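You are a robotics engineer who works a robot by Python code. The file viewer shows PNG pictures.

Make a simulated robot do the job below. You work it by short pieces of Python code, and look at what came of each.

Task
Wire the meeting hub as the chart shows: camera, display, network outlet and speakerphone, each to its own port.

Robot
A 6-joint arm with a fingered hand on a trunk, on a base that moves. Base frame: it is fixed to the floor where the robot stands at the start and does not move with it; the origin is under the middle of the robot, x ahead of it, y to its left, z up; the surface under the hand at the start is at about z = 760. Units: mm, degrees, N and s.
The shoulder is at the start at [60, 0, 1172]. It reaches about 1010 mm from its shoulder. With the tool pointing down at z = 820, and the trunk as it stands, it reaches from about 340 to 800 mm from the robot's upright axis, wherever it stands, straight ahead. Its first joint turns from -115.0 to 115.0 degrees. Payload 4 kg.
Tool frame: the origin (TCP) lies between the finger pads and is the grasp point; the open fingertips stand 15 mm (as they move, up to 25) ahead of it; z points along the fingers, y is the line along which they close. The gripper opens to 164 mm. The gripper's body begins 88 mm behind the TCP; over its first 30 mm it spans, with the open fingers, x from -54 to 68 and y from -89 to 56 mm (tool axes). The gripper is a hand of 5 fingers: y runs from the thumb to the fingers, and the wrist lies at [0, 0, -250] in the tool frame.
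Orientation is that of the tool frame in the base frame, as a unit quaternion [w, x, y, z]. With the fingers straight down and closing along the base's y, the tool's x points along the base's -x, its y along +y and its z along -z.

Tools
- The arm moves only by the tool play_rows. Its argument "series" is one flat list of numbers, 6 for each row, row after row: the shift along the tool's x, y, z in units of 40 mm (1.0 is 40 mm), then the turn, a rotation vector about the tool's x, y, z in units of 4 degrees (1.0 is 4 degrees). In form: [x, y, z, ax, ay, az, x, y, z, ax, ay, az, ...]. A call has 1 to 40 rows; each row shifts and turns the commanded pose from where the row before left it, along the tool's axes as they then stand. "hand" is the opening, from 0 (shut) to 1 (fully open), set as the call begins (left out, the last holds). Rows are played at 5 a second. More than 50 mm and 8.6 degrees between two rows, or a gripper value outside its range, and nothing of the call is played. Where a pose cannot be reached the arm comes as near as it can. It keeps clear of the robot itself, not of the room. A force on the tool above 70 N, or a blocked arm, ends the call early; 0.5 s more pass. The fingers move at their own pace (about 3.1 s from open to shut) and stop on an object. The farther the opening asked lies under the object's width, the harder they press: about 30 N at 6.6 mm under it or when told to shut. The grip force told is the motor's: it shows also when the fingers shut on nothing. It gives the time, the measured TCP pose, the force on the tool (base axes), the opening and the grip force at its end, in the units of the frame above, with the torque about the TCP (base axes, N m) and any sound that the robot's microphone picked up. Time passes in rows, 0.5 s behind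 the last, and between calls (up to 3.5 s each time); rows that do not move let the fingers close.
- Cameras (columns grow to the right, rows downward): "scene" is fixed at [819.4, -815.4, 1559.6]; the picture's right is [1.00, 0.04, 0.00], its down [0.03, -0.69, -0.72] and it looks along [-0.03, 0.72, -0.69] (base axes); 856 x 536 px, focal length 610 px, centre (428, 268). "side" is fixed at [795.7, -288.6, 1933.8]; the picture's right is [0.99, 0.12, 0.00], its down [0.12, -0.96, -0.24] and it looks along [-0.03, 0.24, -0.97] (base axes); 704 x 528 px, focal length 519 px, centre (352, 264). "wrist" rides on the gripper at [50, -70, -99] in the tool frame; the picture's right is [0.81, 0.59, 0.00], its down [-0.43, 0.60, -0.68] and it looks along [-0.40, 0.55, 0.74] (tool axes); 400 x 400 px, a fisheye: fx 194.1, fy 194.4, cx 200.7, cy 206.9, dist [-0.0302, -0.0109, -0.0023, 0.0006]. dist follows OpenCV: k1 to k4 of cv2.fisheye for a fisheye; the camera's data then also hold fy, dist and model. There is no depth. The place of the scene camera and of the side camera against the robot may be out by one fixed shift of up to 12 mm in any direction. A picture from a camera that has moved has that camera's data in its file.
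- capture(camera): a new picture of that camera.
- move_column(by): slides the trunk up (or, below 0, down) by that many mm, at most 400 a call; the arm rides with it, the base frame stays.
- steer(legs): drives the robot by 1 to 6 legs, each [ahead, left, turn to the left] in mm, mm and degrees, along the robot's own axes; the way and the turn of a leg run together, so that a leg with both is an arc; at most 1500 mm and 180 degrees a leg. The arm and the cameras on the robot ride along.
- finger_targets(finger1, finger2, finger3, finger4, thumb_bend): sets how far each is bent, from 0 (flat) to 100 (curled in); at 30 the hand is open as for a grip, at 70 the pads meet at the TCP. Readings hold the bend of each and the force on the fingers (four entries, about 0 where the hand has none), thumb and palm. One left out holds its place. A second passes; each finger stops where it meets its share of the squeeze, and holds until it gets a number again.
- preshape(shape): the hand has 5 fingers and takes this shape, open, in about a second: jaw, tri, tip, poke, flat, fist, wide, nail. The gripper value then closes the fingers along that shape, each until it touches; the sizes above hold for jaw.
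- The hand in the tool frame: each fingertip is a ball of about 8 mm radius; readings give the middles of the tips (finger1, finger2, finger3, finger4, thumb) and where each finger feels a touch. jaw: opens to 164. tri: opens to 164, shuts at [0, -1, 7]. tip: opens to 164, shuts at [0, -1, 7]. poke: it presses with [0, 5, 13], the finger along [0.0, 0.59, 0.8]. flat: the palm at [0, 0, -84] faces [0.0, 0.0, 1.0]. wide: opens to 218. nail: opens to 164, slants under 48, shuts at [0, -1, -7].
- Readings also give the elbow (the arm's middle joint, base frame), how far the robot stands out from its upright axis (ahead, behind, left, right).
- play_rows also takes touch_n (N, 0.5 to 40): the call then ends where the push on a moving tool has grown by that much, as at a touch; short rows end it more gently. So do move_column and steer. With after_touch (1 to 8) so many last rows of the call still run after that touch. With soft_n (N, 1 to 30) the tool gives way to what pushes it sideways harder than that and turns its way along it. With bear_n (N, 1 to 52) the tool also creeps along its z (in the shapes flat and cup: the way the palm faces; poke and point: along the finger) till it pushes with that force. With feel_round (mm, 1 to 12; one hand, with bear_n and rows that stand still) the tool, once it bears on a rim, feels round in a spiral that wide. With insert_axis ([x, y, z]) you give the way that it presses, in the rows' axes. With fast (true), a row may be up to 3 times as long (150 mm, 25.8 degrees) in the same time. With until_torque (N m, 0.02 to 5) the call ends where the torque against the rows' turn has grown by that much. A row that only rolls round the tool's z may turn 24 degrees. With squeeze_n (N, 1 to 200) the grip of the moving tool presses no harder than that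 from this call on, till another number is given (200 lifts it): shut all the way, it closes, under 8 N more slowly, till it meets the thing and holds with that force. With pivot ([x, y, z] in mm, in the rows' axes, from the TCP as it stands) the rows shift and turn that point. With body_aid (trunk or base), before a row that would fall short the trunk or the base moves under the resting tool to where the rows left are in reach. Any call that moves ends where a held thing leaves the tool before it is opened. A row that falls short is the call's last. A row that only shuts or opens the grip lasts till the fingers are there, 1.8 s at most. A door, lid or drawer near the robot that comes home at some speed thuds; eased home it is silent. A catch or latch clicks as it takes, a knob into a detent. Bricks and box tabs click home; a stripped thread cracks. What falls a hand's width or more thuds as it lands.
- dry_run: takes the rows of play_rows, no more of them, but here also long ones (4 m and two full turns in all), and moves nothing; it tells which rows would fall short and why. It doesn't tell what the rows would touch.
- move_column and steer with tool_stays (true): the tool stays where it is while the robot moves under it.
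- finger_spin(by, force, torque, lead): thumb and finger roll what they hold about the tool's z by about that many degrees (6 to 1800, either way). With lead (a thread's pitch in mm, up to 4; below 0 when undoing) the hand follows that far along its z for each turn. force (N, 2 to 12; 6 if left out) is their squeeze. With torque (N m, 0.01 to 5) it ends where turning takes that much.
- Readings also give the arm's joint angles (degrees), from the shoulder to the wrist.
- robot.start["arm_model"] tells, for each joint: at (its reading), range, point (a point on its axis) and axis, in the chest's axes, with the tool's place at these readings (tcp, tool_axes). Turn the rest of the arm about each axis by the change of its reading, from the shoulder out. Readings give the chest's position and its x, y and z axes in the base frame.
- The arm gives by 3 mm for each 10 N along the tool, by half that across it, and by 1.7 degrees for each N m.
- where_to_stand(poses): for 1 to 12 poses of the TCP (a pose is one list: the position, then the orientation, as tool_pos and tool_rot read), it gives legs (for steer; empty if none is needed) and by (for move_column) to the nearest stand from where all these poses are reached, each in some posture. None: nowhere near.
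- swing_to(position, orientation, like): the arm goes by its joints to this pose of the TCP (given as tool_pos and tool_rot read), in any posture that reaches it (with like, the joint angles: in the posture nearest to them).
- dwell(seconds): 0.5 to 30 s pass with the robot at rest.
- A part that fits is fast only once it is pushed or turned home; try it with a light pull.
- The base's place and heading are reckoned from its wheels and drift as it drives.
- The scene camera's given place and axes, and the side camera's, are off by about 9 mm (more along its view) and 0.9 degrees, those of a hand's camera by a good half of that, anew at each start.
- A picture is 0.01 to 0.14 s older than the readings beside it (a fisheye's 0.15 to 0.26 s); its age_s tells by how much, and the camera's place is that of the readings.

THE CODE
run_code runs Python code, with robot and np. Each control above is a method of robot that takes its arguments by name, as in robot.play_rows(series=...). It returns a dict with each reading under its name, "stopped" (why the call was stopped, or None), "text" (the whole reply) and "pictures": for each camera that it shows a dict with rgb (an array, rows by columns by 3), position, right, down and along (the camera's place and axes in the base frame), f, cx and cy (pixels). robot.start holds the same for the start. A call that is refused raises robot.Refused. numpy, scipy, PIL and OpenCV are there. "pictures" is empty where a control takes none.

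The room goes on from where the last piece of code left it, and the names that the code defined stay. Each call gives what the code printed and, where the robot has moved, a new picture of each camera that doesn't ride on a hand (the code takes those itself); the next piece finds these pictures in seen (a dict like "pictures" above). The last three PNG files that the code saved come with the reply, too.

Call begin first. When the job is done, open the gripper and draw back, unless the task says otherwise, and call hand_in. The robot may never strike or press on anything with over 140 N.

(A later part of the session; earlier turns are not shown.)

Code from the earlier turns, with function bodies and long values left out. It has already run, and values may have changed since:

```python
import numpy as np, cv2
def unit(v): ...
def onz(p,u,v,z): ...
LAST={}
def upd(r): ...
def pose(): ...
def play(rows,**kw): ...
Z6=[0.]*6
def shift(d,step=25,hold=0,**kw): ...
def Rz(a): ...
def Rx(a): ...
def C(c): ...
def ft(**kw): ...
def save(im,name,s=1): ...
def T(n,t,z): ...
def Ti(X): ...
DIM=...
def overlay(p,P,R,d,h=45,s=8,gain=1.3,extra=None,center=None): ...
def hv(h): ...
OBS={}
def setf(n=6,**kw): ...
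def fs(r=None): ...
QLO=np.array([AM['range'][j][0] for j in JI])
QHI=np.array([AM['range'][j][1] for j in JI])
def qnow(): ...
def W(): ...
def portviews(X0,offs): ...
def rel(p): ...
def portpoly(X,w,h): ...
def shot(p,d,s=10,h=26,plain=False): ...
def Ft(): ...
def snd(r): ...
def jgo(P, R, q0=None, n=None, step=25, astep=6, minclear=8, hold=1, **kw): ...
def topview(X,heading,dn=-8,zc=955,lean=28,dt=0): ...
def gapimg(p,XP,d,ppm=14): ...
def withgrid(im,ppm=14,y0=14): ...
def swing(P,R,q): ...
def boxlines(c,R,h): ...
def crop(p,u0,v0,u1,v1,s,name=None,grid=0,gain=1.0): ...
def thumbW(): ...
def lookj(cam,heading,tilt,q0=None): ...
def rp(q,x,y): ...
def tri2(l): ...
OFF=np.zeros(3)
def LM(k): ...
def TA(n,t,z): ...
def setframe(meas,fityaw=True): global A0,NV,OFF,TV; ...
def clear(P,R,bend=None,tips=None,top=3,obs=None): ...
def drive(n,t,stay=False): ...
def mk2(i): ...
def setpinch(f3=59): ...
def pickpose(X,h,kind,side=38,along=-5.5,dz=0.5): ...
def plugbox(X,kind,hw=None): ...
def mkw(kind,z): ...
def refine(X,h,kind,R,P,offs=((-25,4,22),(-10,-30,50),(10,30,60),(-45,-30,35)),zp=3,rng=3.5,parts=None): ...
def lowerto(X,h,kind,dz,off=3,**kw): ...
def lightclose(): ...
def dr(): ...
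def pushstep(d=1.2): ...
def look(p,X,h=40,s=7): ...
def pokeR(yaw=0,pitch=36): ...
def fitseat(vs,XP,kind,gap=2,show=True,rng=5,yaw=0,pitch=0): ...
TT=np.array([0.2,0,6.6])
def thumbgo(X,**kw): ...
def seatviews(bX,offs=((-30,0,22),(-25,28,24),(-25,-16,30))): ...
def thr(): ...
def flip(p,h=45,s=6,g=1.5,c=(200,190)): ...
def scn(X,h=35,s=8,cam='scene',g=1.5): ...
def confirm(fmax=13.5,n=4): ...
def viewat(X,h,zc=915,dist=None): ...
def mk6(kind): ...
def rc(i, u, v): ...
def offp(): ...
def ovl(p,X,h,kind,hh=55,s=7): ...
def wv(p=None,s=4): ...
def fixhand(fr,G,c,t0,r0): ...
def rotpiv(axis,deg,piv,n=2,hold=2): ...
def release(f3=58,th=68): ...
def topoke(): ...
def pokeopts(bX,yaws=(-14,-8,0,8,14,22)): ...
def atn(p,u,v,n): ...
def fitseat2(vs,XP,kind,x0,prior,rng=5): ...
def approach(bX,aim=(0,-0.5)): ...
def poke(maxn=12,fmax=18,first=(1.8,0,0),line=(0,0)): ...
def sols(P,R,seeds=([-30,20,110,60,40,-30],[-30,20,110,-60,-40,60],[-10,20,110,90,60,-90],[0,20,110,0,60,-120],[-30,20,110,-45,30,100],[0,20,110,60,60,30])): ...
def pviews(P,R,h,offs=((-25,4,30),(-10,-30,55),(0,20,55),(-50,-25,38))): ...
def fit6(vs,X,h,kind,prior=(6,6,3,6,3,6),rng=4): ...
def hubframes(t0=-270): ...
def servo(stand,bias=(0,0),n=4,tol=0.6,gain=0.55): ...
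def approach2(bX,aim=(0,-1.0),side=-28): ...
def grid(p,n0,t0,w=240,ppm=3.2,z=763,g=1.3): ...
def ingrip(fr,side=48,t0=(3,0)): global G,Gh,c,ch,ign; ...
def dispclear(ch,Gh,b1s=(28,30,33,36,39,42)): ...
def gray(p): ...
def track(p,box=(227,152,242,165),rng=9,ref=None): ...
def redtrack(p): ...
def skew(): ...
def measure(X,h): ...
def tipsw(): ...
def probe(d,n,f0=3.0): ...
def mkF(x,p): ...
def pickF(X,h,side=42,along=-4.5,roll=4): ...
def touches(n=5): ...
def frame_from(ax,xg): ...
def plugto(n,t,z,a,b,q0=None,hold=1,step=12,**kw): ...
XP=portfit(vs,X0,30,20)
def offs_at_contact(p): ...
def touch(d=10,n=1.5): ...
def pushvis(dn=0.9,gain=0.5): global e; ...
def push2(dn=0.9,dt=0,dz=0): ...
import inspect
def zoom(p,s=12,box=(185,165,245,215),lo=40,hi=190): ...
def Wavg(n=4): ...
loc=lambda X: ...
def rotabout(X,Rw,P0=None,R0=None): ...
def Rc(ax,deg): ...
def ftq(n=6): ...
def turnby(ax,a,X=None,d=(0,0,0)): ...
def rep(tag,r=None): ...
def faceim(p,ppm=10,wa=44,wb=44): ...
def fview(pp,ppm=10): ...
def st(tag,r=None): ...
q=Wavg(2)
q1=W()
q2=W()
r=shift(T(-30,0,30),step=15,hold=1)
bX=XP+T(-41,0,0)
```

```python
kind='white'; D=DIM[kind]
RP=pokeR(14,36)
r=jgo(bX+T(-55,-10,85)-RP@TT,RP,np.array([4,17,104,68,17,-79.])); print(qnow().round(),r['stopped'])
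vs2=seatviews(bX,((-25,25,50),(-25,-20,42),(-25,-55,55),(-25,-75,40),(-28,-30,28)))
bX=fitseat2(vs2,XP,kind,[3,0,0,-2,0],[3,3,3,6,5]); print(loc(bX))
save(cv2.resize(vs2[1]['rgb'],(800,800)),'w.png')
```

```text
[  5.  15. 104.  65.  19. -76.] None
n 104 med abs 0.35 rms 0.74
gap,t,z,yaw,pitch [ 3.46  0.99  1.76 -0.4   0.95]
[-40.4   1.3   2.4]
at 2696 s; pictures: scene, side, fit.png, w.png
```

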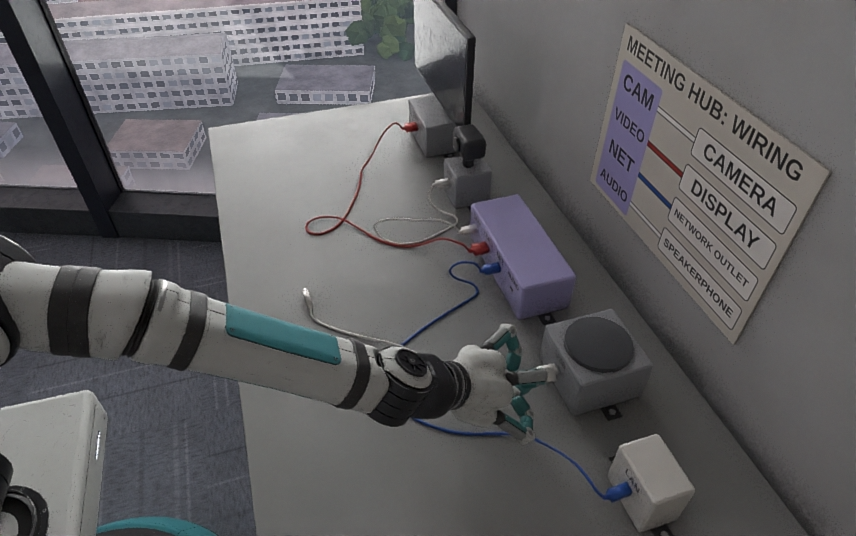

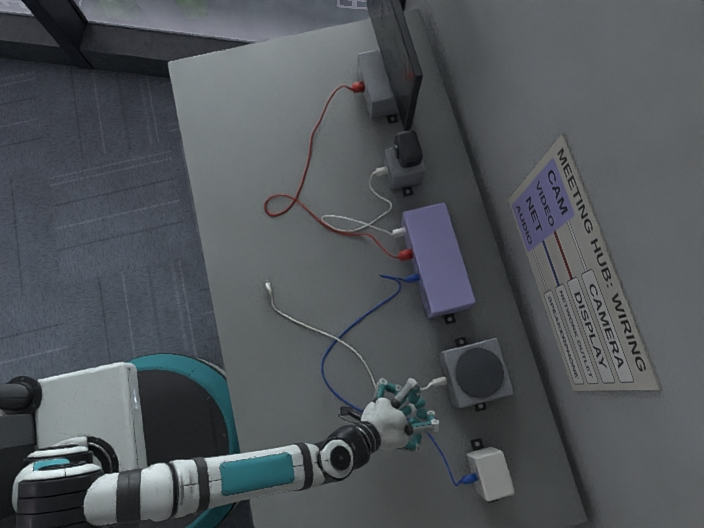

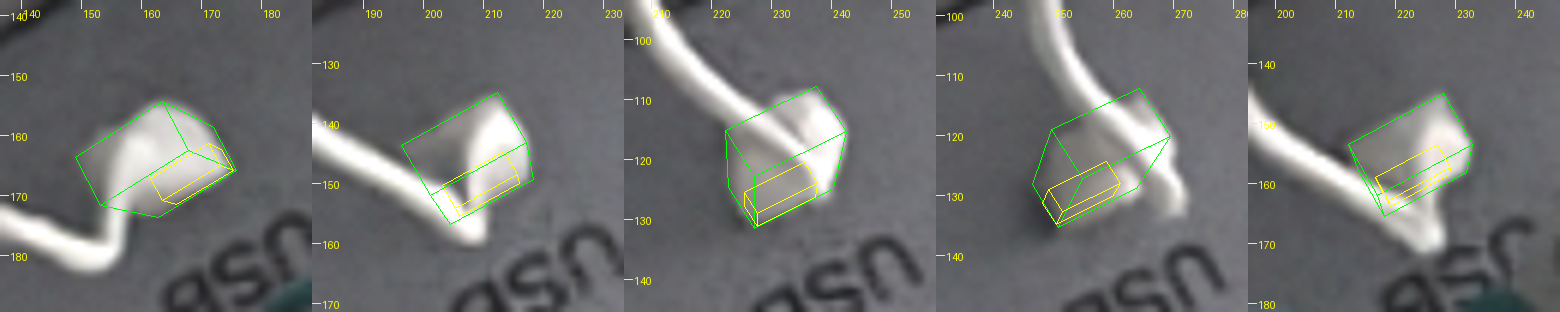

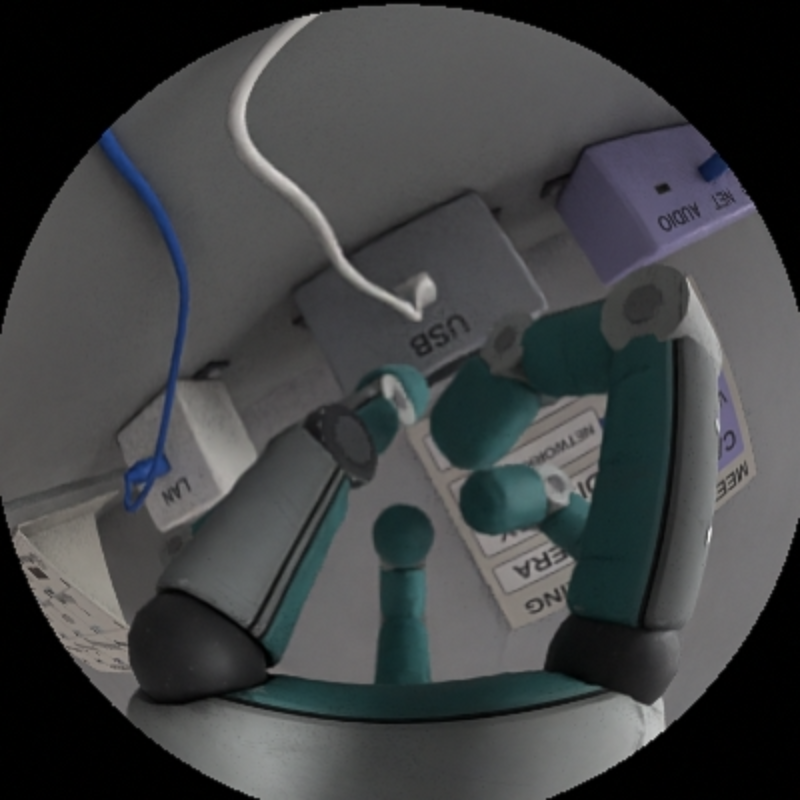

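```python
r=approach(bX)
q=W(); save(zoom(q,7,(150,140,270,250),20,220),'z2.png')
```

```text
[-56.5   2.7   0.9] [-0.4  0.5  0. ]
stopped in row 12: the force on the tool changed by as much as was asked; the commanded pose now lies on the row's line, as far along as the tool got
[-47.2   1.5   4. ] [-1.6  0.1  0.1] [0.0, 0.1, 0.1, 0.0, 0.3, 0.0]
at 2704 s; pictures: scene, side, z2.png
```

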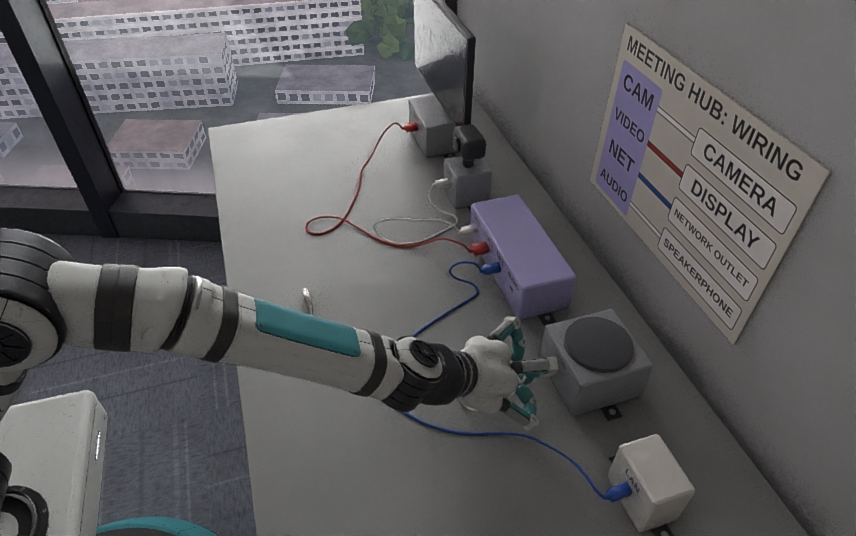

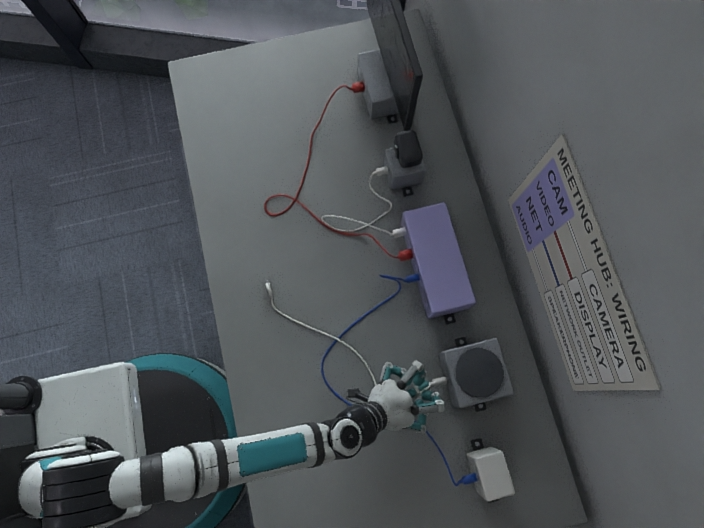

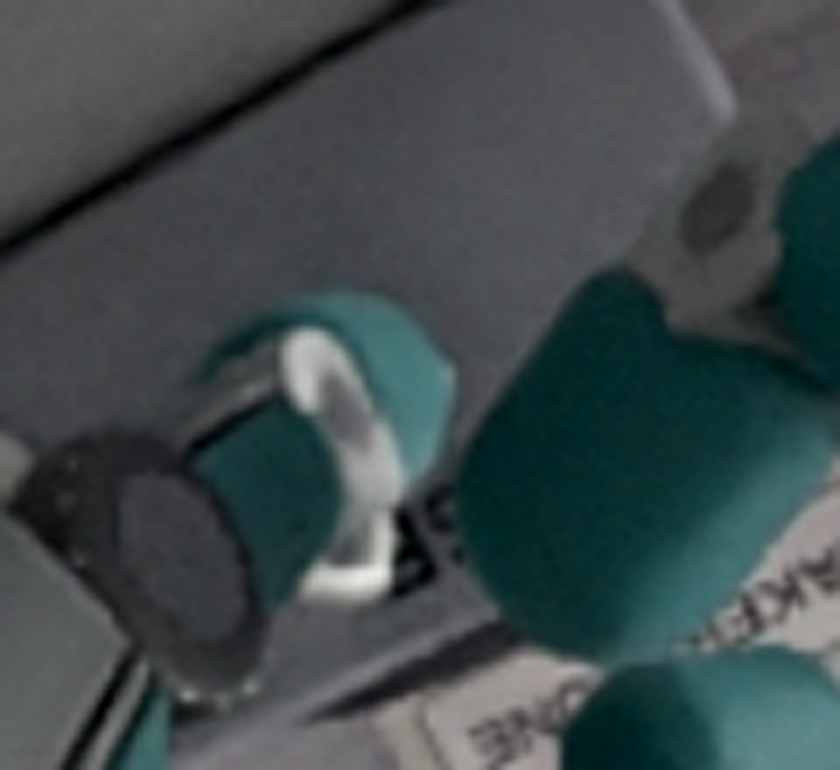

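```python
r=poke(maxn=11,line=(1.2,2.0),first=(1.5,0,-0.8))
```

```text
[-46.6   0.8   3.3] [-2.   0.3 -0.1] 0.5 [] None
[-46.1   1.    3.4] [-4.2  0.1  0.2] 1.6 [] None
[-46.9   0.7   3.8] [-7.   0.3  0.8] 3.2 [] None
[-46.8   2.3   1. ] [-9.9  0.5  0.5] 4.3 [] None
[-43.8   2.    0.9] [-8.5  0.4  0.3] 3.9 [] None
[-43.8   1.9   1.1] [-9.   0.1  0.7] 4.1 [] None
[-42.9   3.3   1.9] [-7.8  0.3  0.2] 3.1 ['heard: snap'] None
at 2713 s; pictures: scene, side
```

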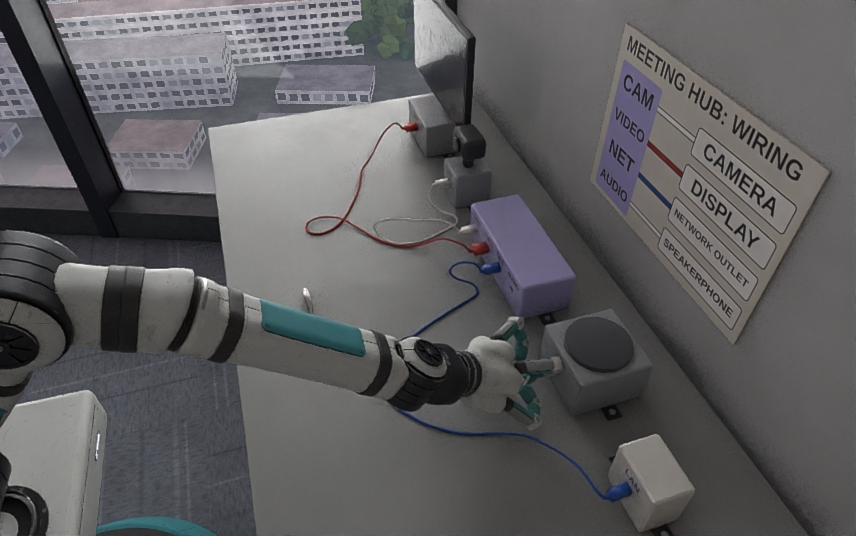

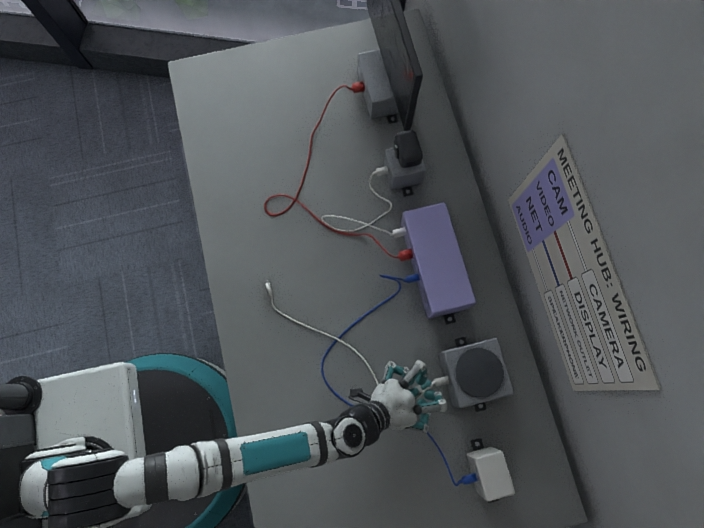

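```python
confirm()
bX0=XP+T(-39,0,0)
vs2=seatviews(bX0,((-34,-8,12),(-28,-30,30),(-25,-70,42),(-25,-50,58),(-25,-15,48),(-25,25,55)))
bX=fitseat2(vs2[1:],XP,kind,[1,1,1.5,0,0],[3,3,3,6,5]); print(loc(bX))
```

```text
[-42.3   3.2   3.3] [-10.7  -0.6   0.7] []
[-41.8   3.    2.9] [-14.7  -0.9   1. ] []
[] None
n 101 med abs 0.68 rms 0.83
gap,t,z,yaw,pitch [-1.51  2.64  2.19  1.11 -2.  ]
[-35.5   2.    0.9]
at 2726 s; pictures: scene, side, fit.png
```

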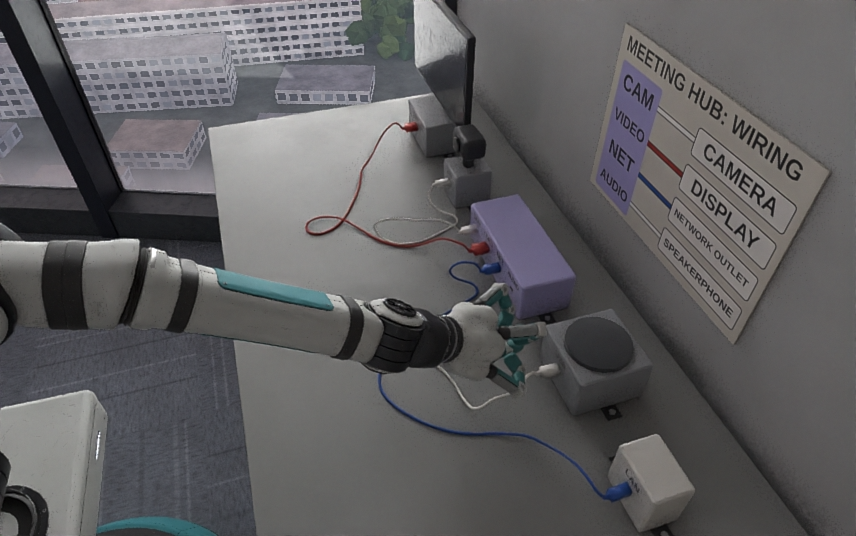

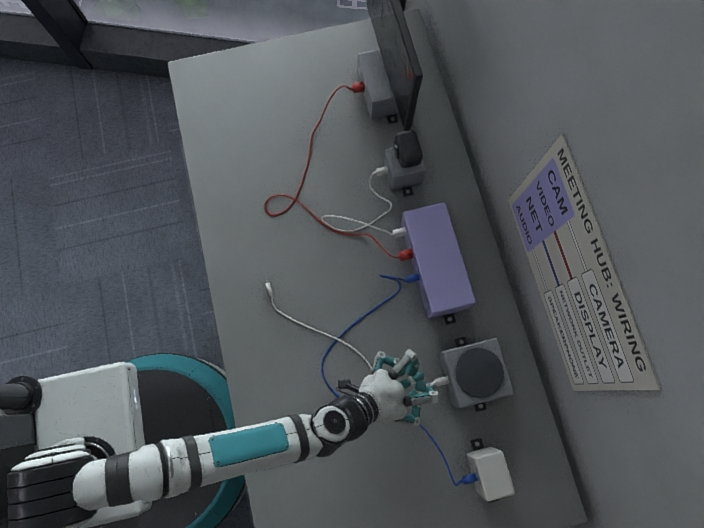

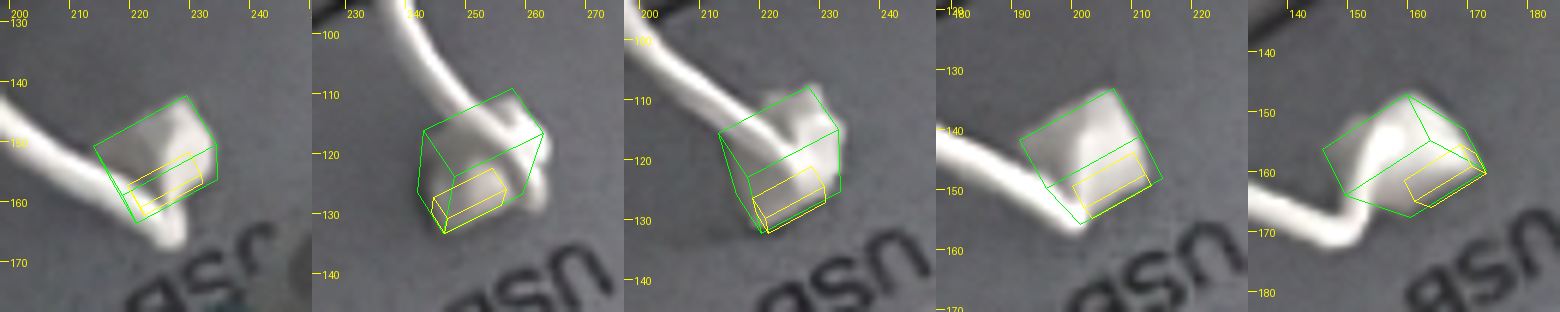

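```python
r=shift(T(-70,0,90),step=20,hold=1); print(r['stopped'],qnow().round(),Ti(pose()[0]).round())
print(OBS)
si=C('side'); sc=C('scene')
save(np.hstack([cv2.resize(si['rgb'][260:330,235:305],None,fx=10,fy=10,interpolation=cv2.INTER_CUBIC),cv2.resize(sc['rgb'][270:340,275:345],None,fx=10,fy=10,interpolation=cv2.INTER_CUBIC)]),'z.png')
```

```text
None [  2.   6. 107.  46.  20. -55.] [ 715. -533.  955.]
{'hub': (853, 955, -421, -184, 761, 841), 'cam': (853, 930, -99, -24, 761, 841), 'camhead': (874, 912, -101, -22, 872, 917), 'lens': (862, 880, -79, -44, 875, 910), 'stem': (882, 904, -72, -51, 840, 875), 'disp': (853, 945, 95, 239, 761, 841), 'mon': (898, 920, -8, 342, 865, 1100), 'spk': (853, 980, -630, -502, 761, 850), 'lan': (853, 915, -808, -726, 761, 841), 'lanplug': (810, 853, -777, -757, 795, 815), 'wall': (1040, 1200, -1300, 600, 700, 2000), 'card': (800, 1050, -1300, -1010, 761, 1100), 'CAMplug': (812, 853, -229, -209, 795, 815), 'camplug': (812, 853, -72, -52, 795, 815), 'VIDEOplug': (812, 853, -286, -264, 795, 815), 'NETplug': (812, 853, -341, -321, 795, 815), 'dispplug': (812, 853, 157, 179, 795, 815)}
at 2728 s; pictures: scene, side, z.png
```

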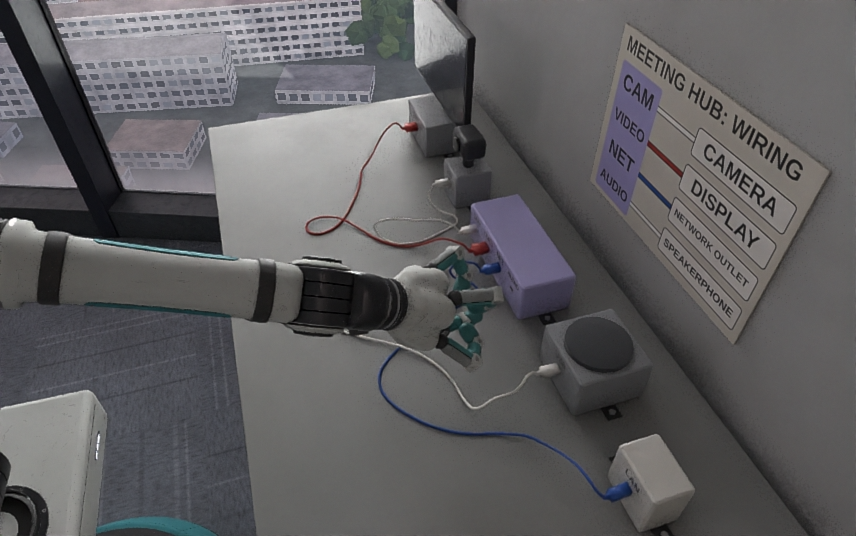

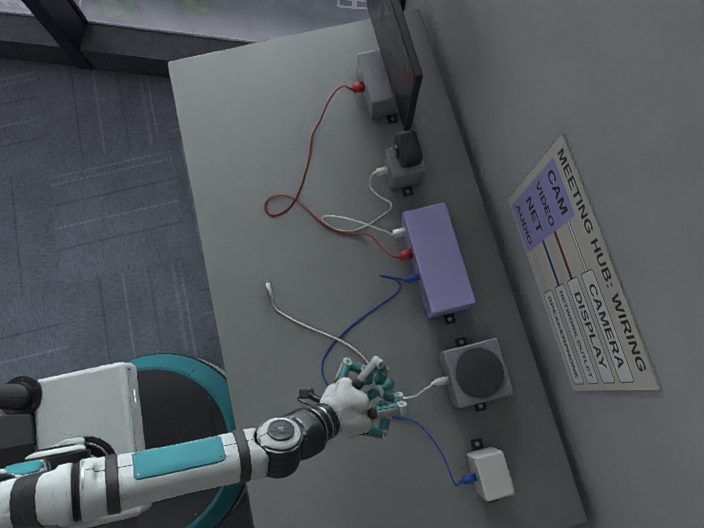

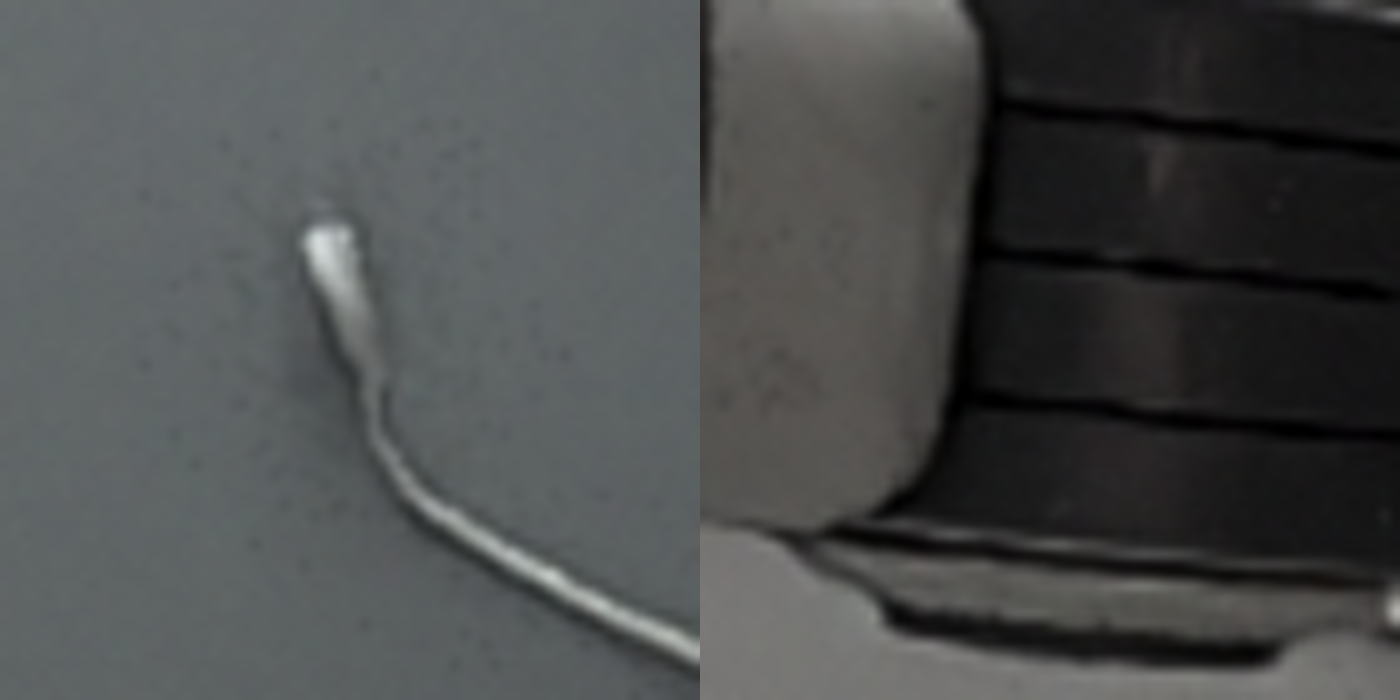

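```python
OBS['spkplug']=(812,853,-574,-554,795,815)
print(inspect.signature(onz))
a=onz(si,235+32.5,260+23,769); b=onz(si,235+37,260+38,769); print(Ti(a)-OFF if len(OFF)==3 else Ti(a),Ti(b),OFF)
X=a+unit(b-a)*13; X[2]=769; h=float(np.degrees(np.arctan2(*(a-b)[[1,0]]))); print(X,Ti(X),h)
for hh in (h-8,h,h+8):
    P,R=pickpose(X,hh,'white',side=42,dz=1.0); print(hh,[s.round().tolist() for s in sols(P,R)])
print(qnow().round(),QLO,QHI)
```

```text
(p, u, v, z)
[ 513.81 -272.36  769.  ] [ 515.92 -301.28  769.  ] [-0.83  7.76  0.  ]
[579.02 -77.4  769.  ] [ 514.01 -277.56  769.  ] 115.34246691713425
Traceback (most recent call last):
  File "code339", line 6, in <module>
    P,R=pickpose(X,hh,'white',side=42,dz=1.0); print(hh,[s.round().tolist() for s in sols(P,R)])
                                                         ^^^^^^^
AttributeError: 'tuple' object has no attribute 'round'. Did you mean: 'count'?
at 2728 s; pictures: none, as the robot has not moved
```

```python
np.set_printoptions(suppress=True,precision=2,linewidth=160)
P,R=pickpose(X,h,'white',side=42,dz=1.0); print(sols(P,R)); print(clear(P,R,top=4))
print(qnow().round(),QLO,QHI)
print(np.round(Rz(-h)@R,2))
```

```text
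[([-17.0, 10.0, 126.0, 69.0, 39.0, -71.0], 21), ([-17.0, 10.0, 126.0, -111.0, -39.0, 109.0], 21)]
[('table', 'f5tip', -1.6), ('table', 'f4mid', 1.8), ('table', 'f4tip', 1.8), ('table', 'f4prox', 3.3)]
[  2.   6. 107.  46.  20. -55.] [-112.  -18.    2. -164.  -81. -172.] [112. 155. 147. 164.  81. 172.]
[[ 0.72  0.26  0.65]
 [ 0.53 -0.81 -0.26]
 [ 0.46  0.53 -0.72]]
at 2728 s; pictures: none, as the robot has not moved
```

```python
r=jgo(P+[0,0,150],R,np.array([-17,0,120,69,39,-71.])); print(qnow().round(),r['stopped'])
upd(robot.preshape(shape='jaw')); play([Z6]*3,hand=1.0); play([Z6]*8)
setpinch()
kind='white'; D=DIM[kind]
vb=measure(X,h)
```

```text
[-16.  -3. 116.  49.  51. -44.] None
[0.0, 90.0, 59.0, 100.0, 73.0] [[112.2, -37.4, -11.2], [-8.0, -12.7, -28.3], [-18.3, 25.0, 6.8], [21.2, 6.2, -52.2], [0.0, -2.9, 2.8]]
at 2767 s; pictures: scene, side, raw.png
```

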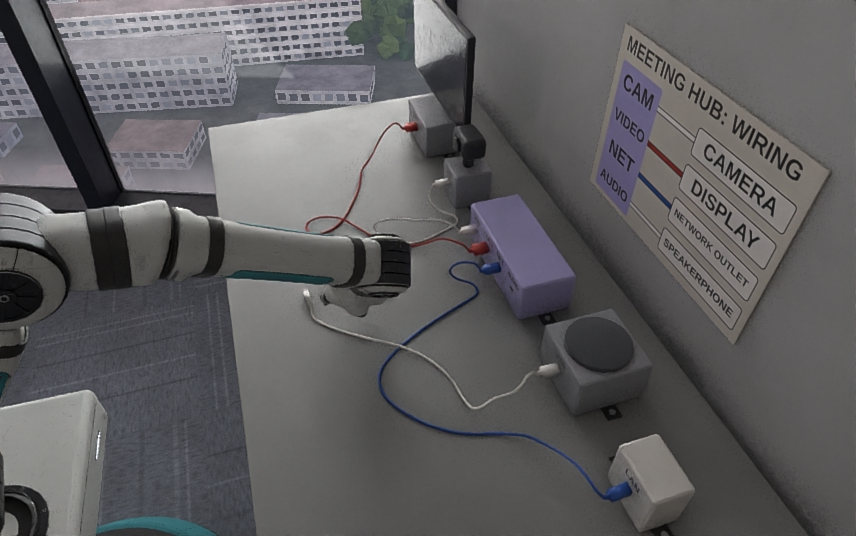

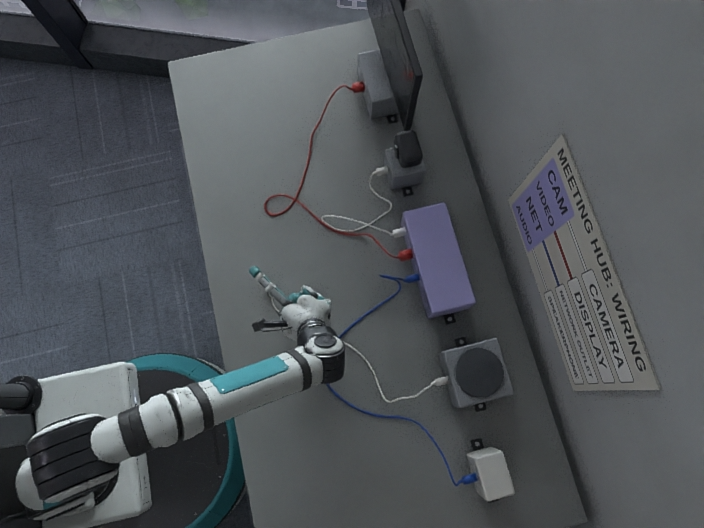

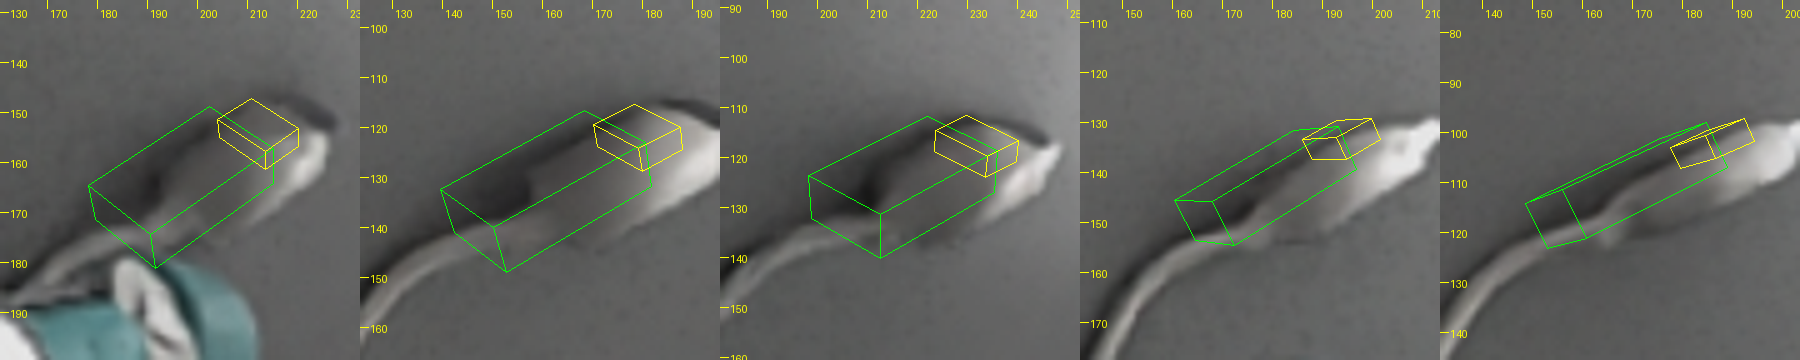

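```python
X1=X+Rz(h)@np.array([10,-5,0.])
def ovs(vs,X,h,ro=-90,hh=30,s=6,lo=30,hi=200):
    out=[]
    for q in vs:
        q2=dict(q); q2['rgb']=(np.clip((q['rgb'].astype(float)-lo)/(hi-lo),0,1)**0.7*255).astype(np.uint8)
        out.append(overlay(q2,X,Rz(h)@Rx(ro),D,h=hh,s=s,gain=1.0))
    return np.hstack(out)
def raws(vs,X,hh=30,s=6,lo=30,hi=200):
    out=[]
    for q in vs:
        q2=dict(q); q2['rgb']=(np.clip((q['rgb'].astype(float)-lo)/(hi-lo),0,1)**0.7*255).astype(np.uint8)
        out.append(overlay(q2,X,Rz(h),None,h=hh,s=s,gain=1.0))
    return np.hstack(out)
save(np.vstack([raws(vb,X1),ovs(vb,X1,h)]),'raw.png')
x6=fit6(vb,X1,h,kind,prior=(4,4,0.7,6,1,3),rng=3)
```

```text
n 229 med abs 0.55 rms 0.78
[578.5  -63.29 769.85 116.75   0.19  -0.42] [ 519.36 -271.95  769.85]
at 2767 s; pictures: raw.png, fit.png
```

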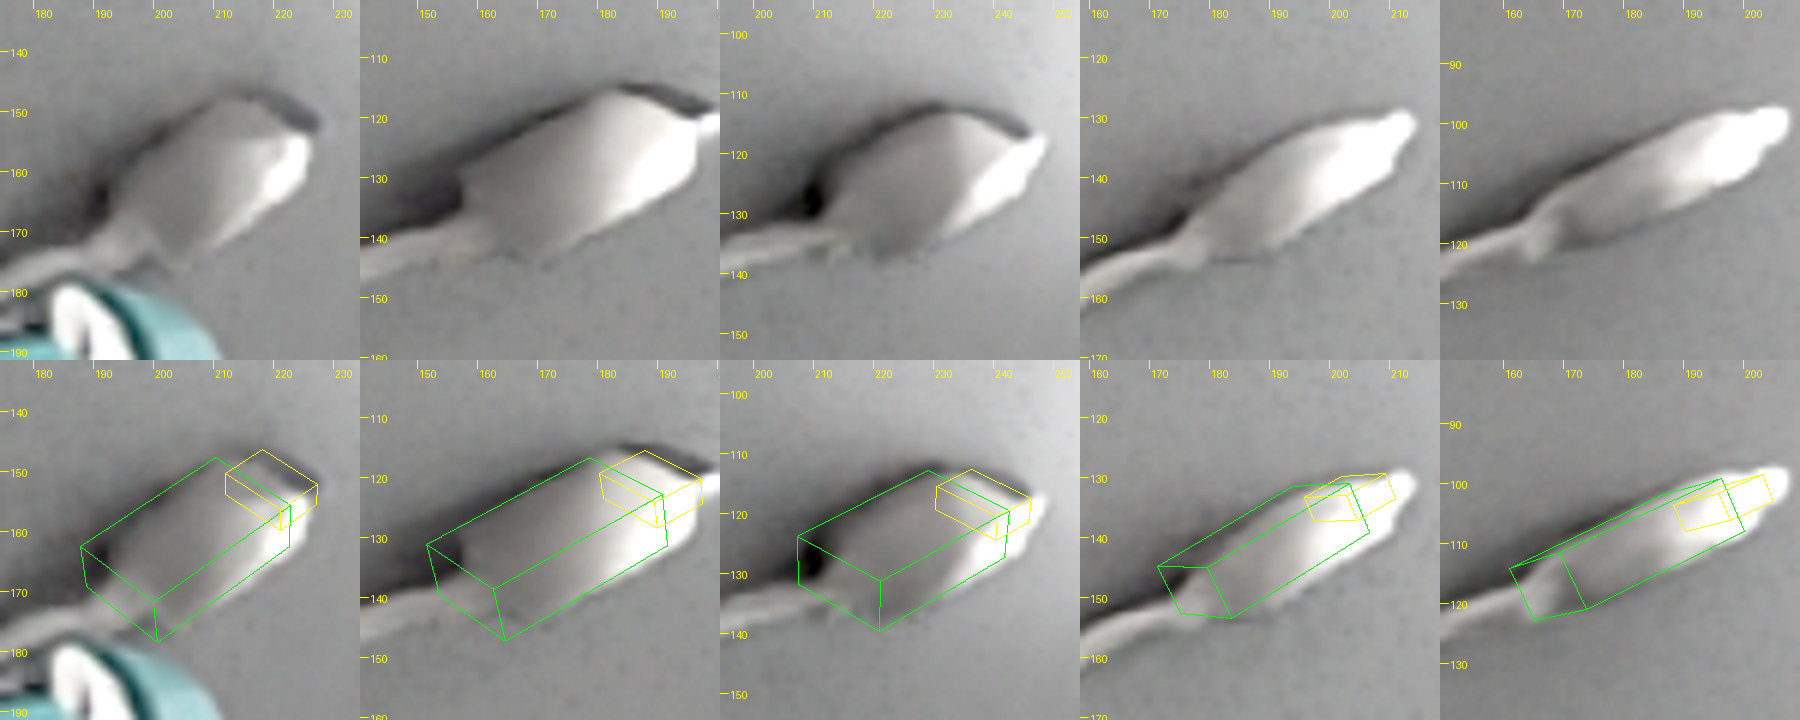

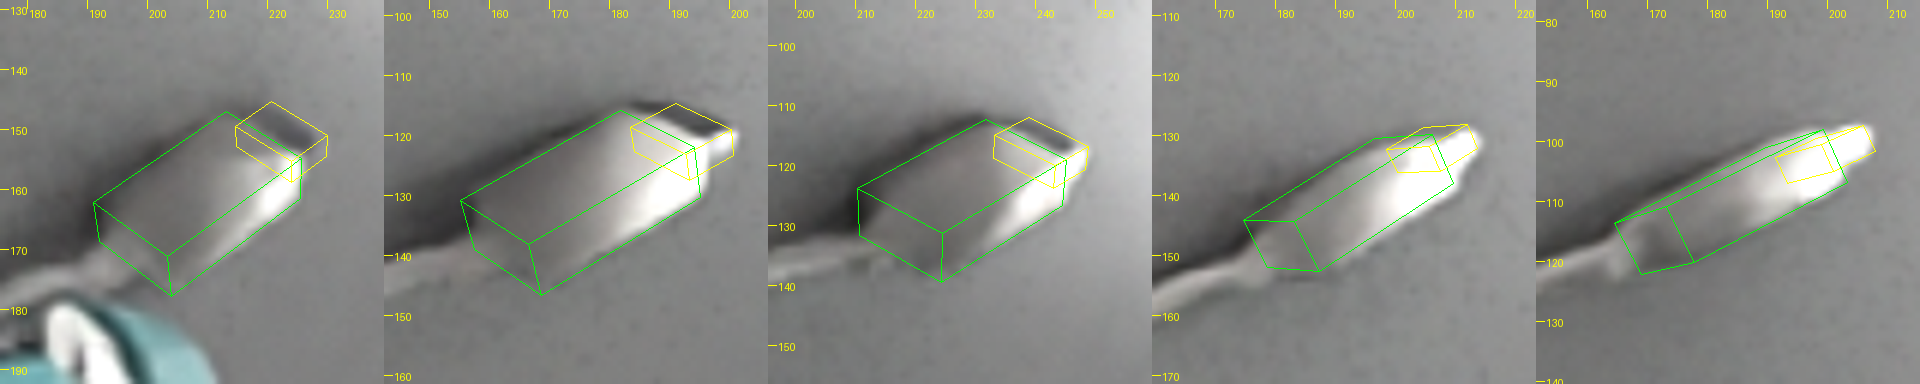

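```python
X=np.array([x6[0],x6[1],769.3]); h=x6[3]
P,R=pickpose(X,h,kind,side=42,dz=1.0,along=-4.5)
jgo(P+[0,0,55],R); play([Z6],squeeze_n=30); setf(thumb_bend=74,finger3=58.5); fs()
P,R=lowerto(X,h,kind,1.0,off=3.5,side=42,along=-4.5); print(tipsw(),Ft().round(1)); fs()
q=W(); save(np.hstack([zoom(q,8,(160,145,260,245),20,220),overlay(q,X,Rz(h)@Rx(-90),D,h=50,s=8,gain=1.2)]),'z.png')
```

```text
bend [0.0, 90.0, 58.0, 100.0, 74.0] f3 [-17.8  26.    6.8] th [-0.1 -1.1  1.7] dist 32.8 skew 9 ff [0.0, 0.0, 0.0, 0.0, 0.1, 0.1] F [0.05, -0.02, -0.09]
lowered None off [-0.99  4.83  0.78] [0.0, 0.0, 0.1, 0.0, 0.0, 0.0]
off [ 1.46  1.02 -1.42]
[array([ -5.9, -21.6,   2.7]), array([-3.7, 11. ,  0.1])] [-0.2 -0.4  0.4]
bend [0.0, 90.0, 58.0, 100.0, 74.0] f3 [-17.8  26.    6.8] th [-0.1 -1.1  1.7] dist 32.8 skew 9 ff [0.0, 0.0, 0.0, 0.1, 0.1, 0.1] F [-0.04, -0.46, 0.35]
at 2779 s; pictures: scene, side, z.png
```

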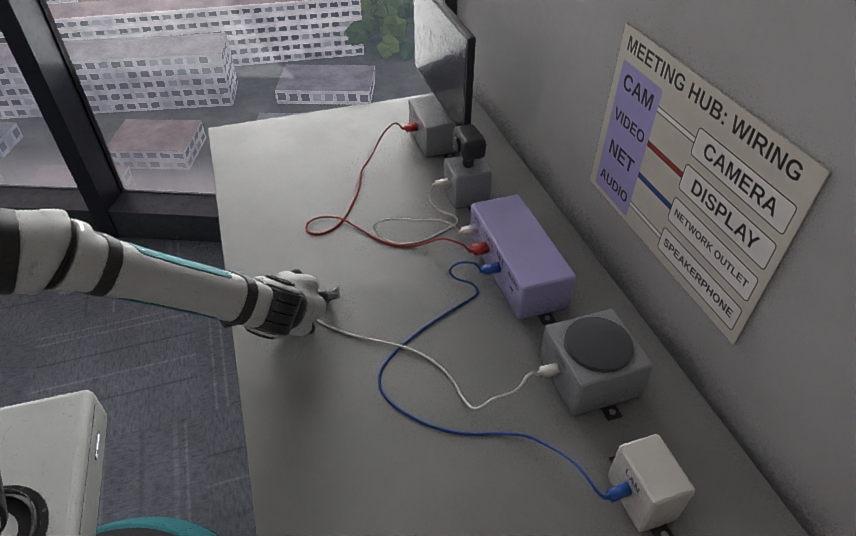

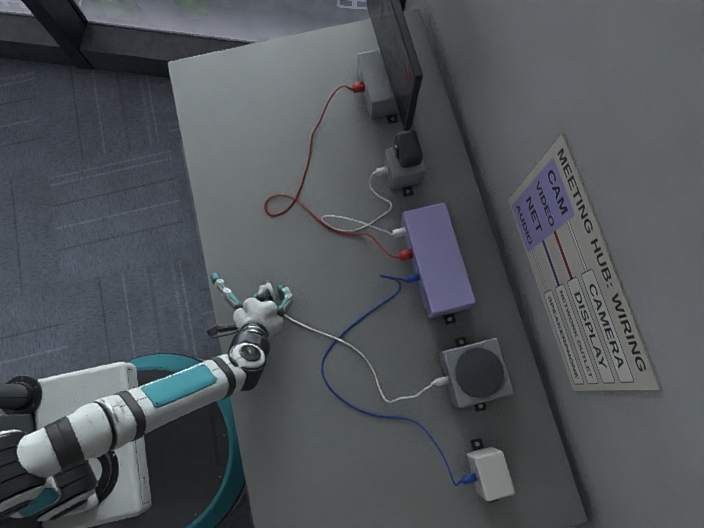

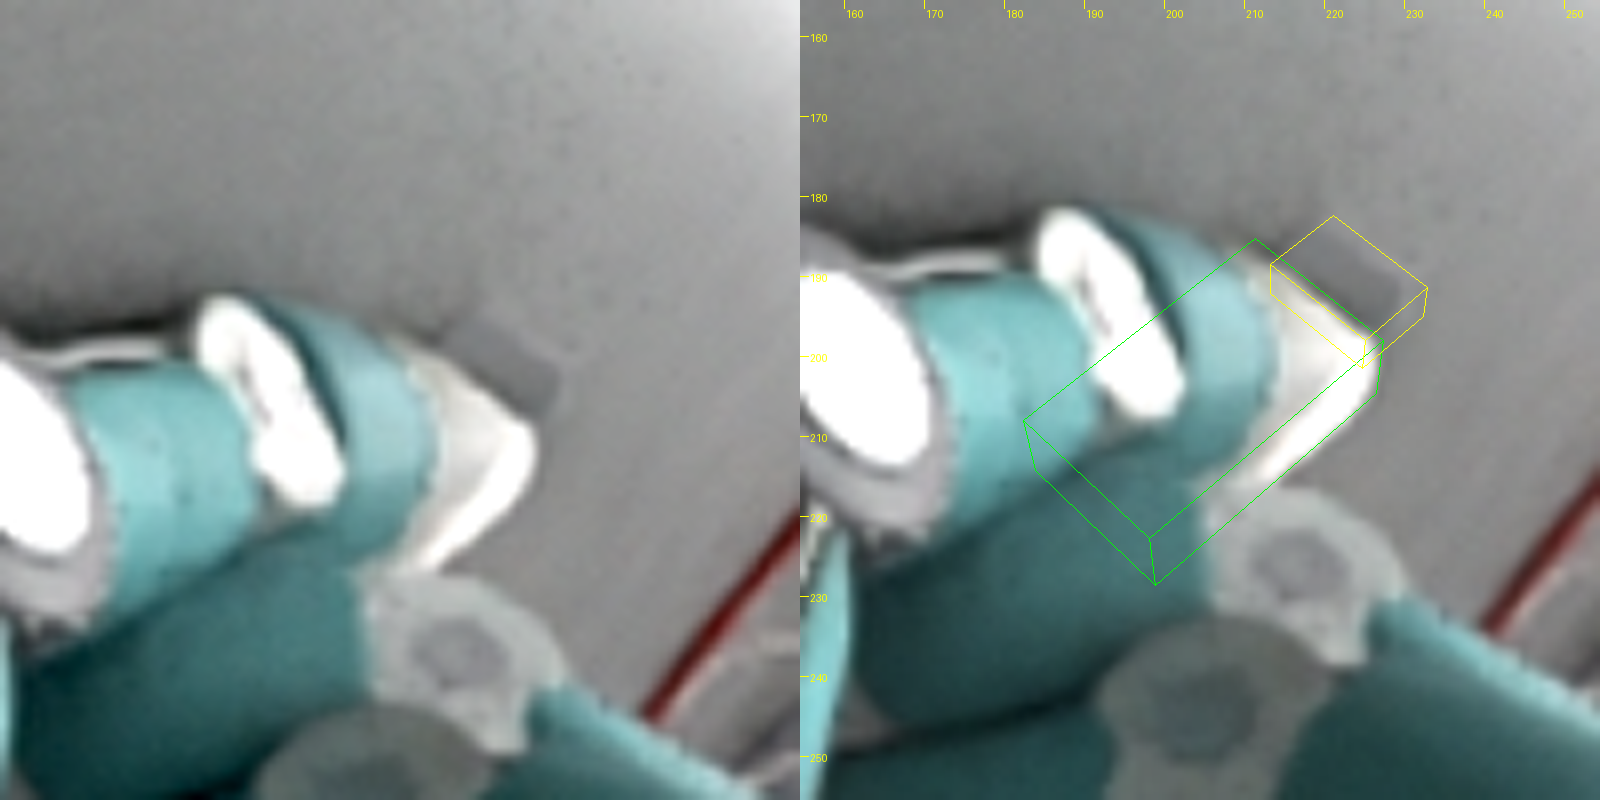

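```python
r=shift(hv(h)*-1.8,step=.6,hold=2); print(tipsw(),Ft().round(1))
zs=[]
for b in (62,64,68,71):
    r=ft(finger3=b); r=play([Z6]*2); fs(); print('   ',tipsw(),LAST['touch'][2],LAST['touch'][4]); zs.append(zoom(W(),5,(165,160,250,240),20,240))
save(np.hstack(zs),'z.png')
```

```text
[array([ -8.5, -21.2,   3.2]), array([-6.3, 11.4,  0.6])] [ 0.4 -0.3  0.2]
bend [0.0, 90.0, 62.0, 100.0, 74.0] f3 [-14.2  20.1   7. ] th [-0.1 -1.1  1.7] dist 26.0 skew 12 ff [0.1, 0.1, 0.0, 0.1, 0.0, 0.0] F [0.29, -0.05, 0.23]
Traceback (most recent call last):
  File "code344", line 4, in <module>
    r=ft(finger3=b); r=play([Z6]*2); fs(); print('   ',tipsw(),LAST['touch'][2],LAST['touch'][4]); zs.append(zoom(W(),5,(165,160,250,240),20,240))
                                                               ~~~~^^^^^^^^^
KeyError: 'touch'
at 2782 s; pictures: scene, side
```

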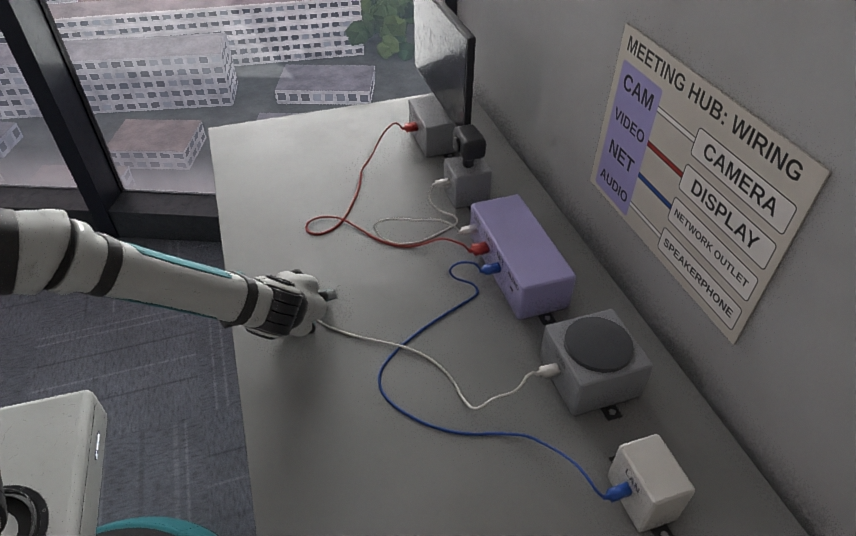

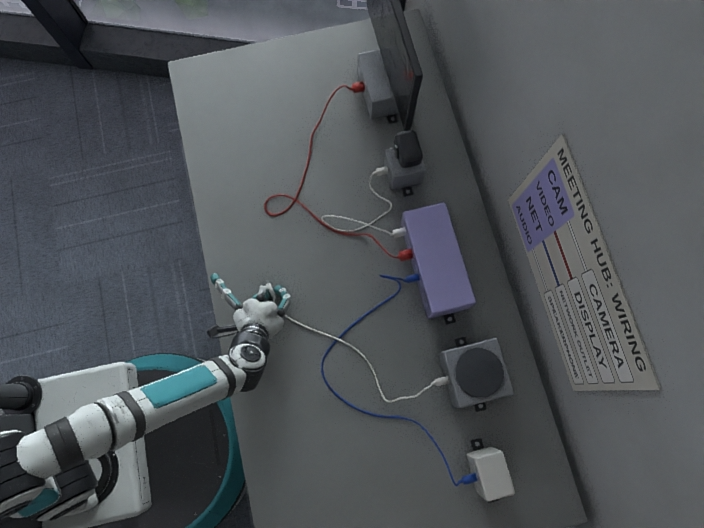

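```python
zs=[zoom(W(),5,(165,160,250,240),20,240)]
for b in (64,68,71):
    r=ft(finger3=b); r=play([Z6]*2); fs(); print('   ',tipsw(),LAST.get('touch')); zs.append(zoom(W(),5,(165,160,250,240),20,240))
save(np.hstack(zs),'z.png')
```

```text
bend [0.0, 90.0, 63.0, 100.0, 78.0] f3 [-13.2  18.    7. ] th [ 0.   2.  -3.5] dist 23.2 skew 27 ff [0.0, 0.0, 5.1, 0.0, 5.1, 0.0] F [-0.19, -0.04, -0.15]
    [array([ -7.2, -12.3,   0.8]), array([-8.7, 10.3,  5.9])] [None, None, [-9.6, 13.0, 5.2], None, [-5.9, 5.0, 4.7]]
bend [0.0, 90.0, 63.0, 100.0, 76.0] f3 [-9.7 17.2 10.4] th [-0.4 -0.8  1.5] dist 22.1 skew 24 ff [0.0, 0.0, 3.9, 0.0, 3.5, 0.0] F [0.12, -0.01, 1.25]
    [array([ -3.2, -10.9,   0.1]), array([-7.1, 10.9,  1.2])] [None, None, [-7.7, 11.6, 11.5], None, [-4.2, 1.5, 7.2]]
bend [0.0, 90.0, 63.0, 100.0, 78.0] f3 [-8.2 16.8 11.2] th [ 0.5  1.3 -2. ] dist 22.1 skew 37 ff [0.1, 0.1, 8.7, 0.0, 8.6, 0.0] F [0.06, -0.03, 0.37]
    [array([ -1.7, -10.1,  -0.1]), array([-8.1, 10.5,  5. ])] [None, None, [-6.9, 12.6, 8.6], None, [-4.4, 3.8, 6.9]]
at 2786 s; pictures: scene, side, z.png
```

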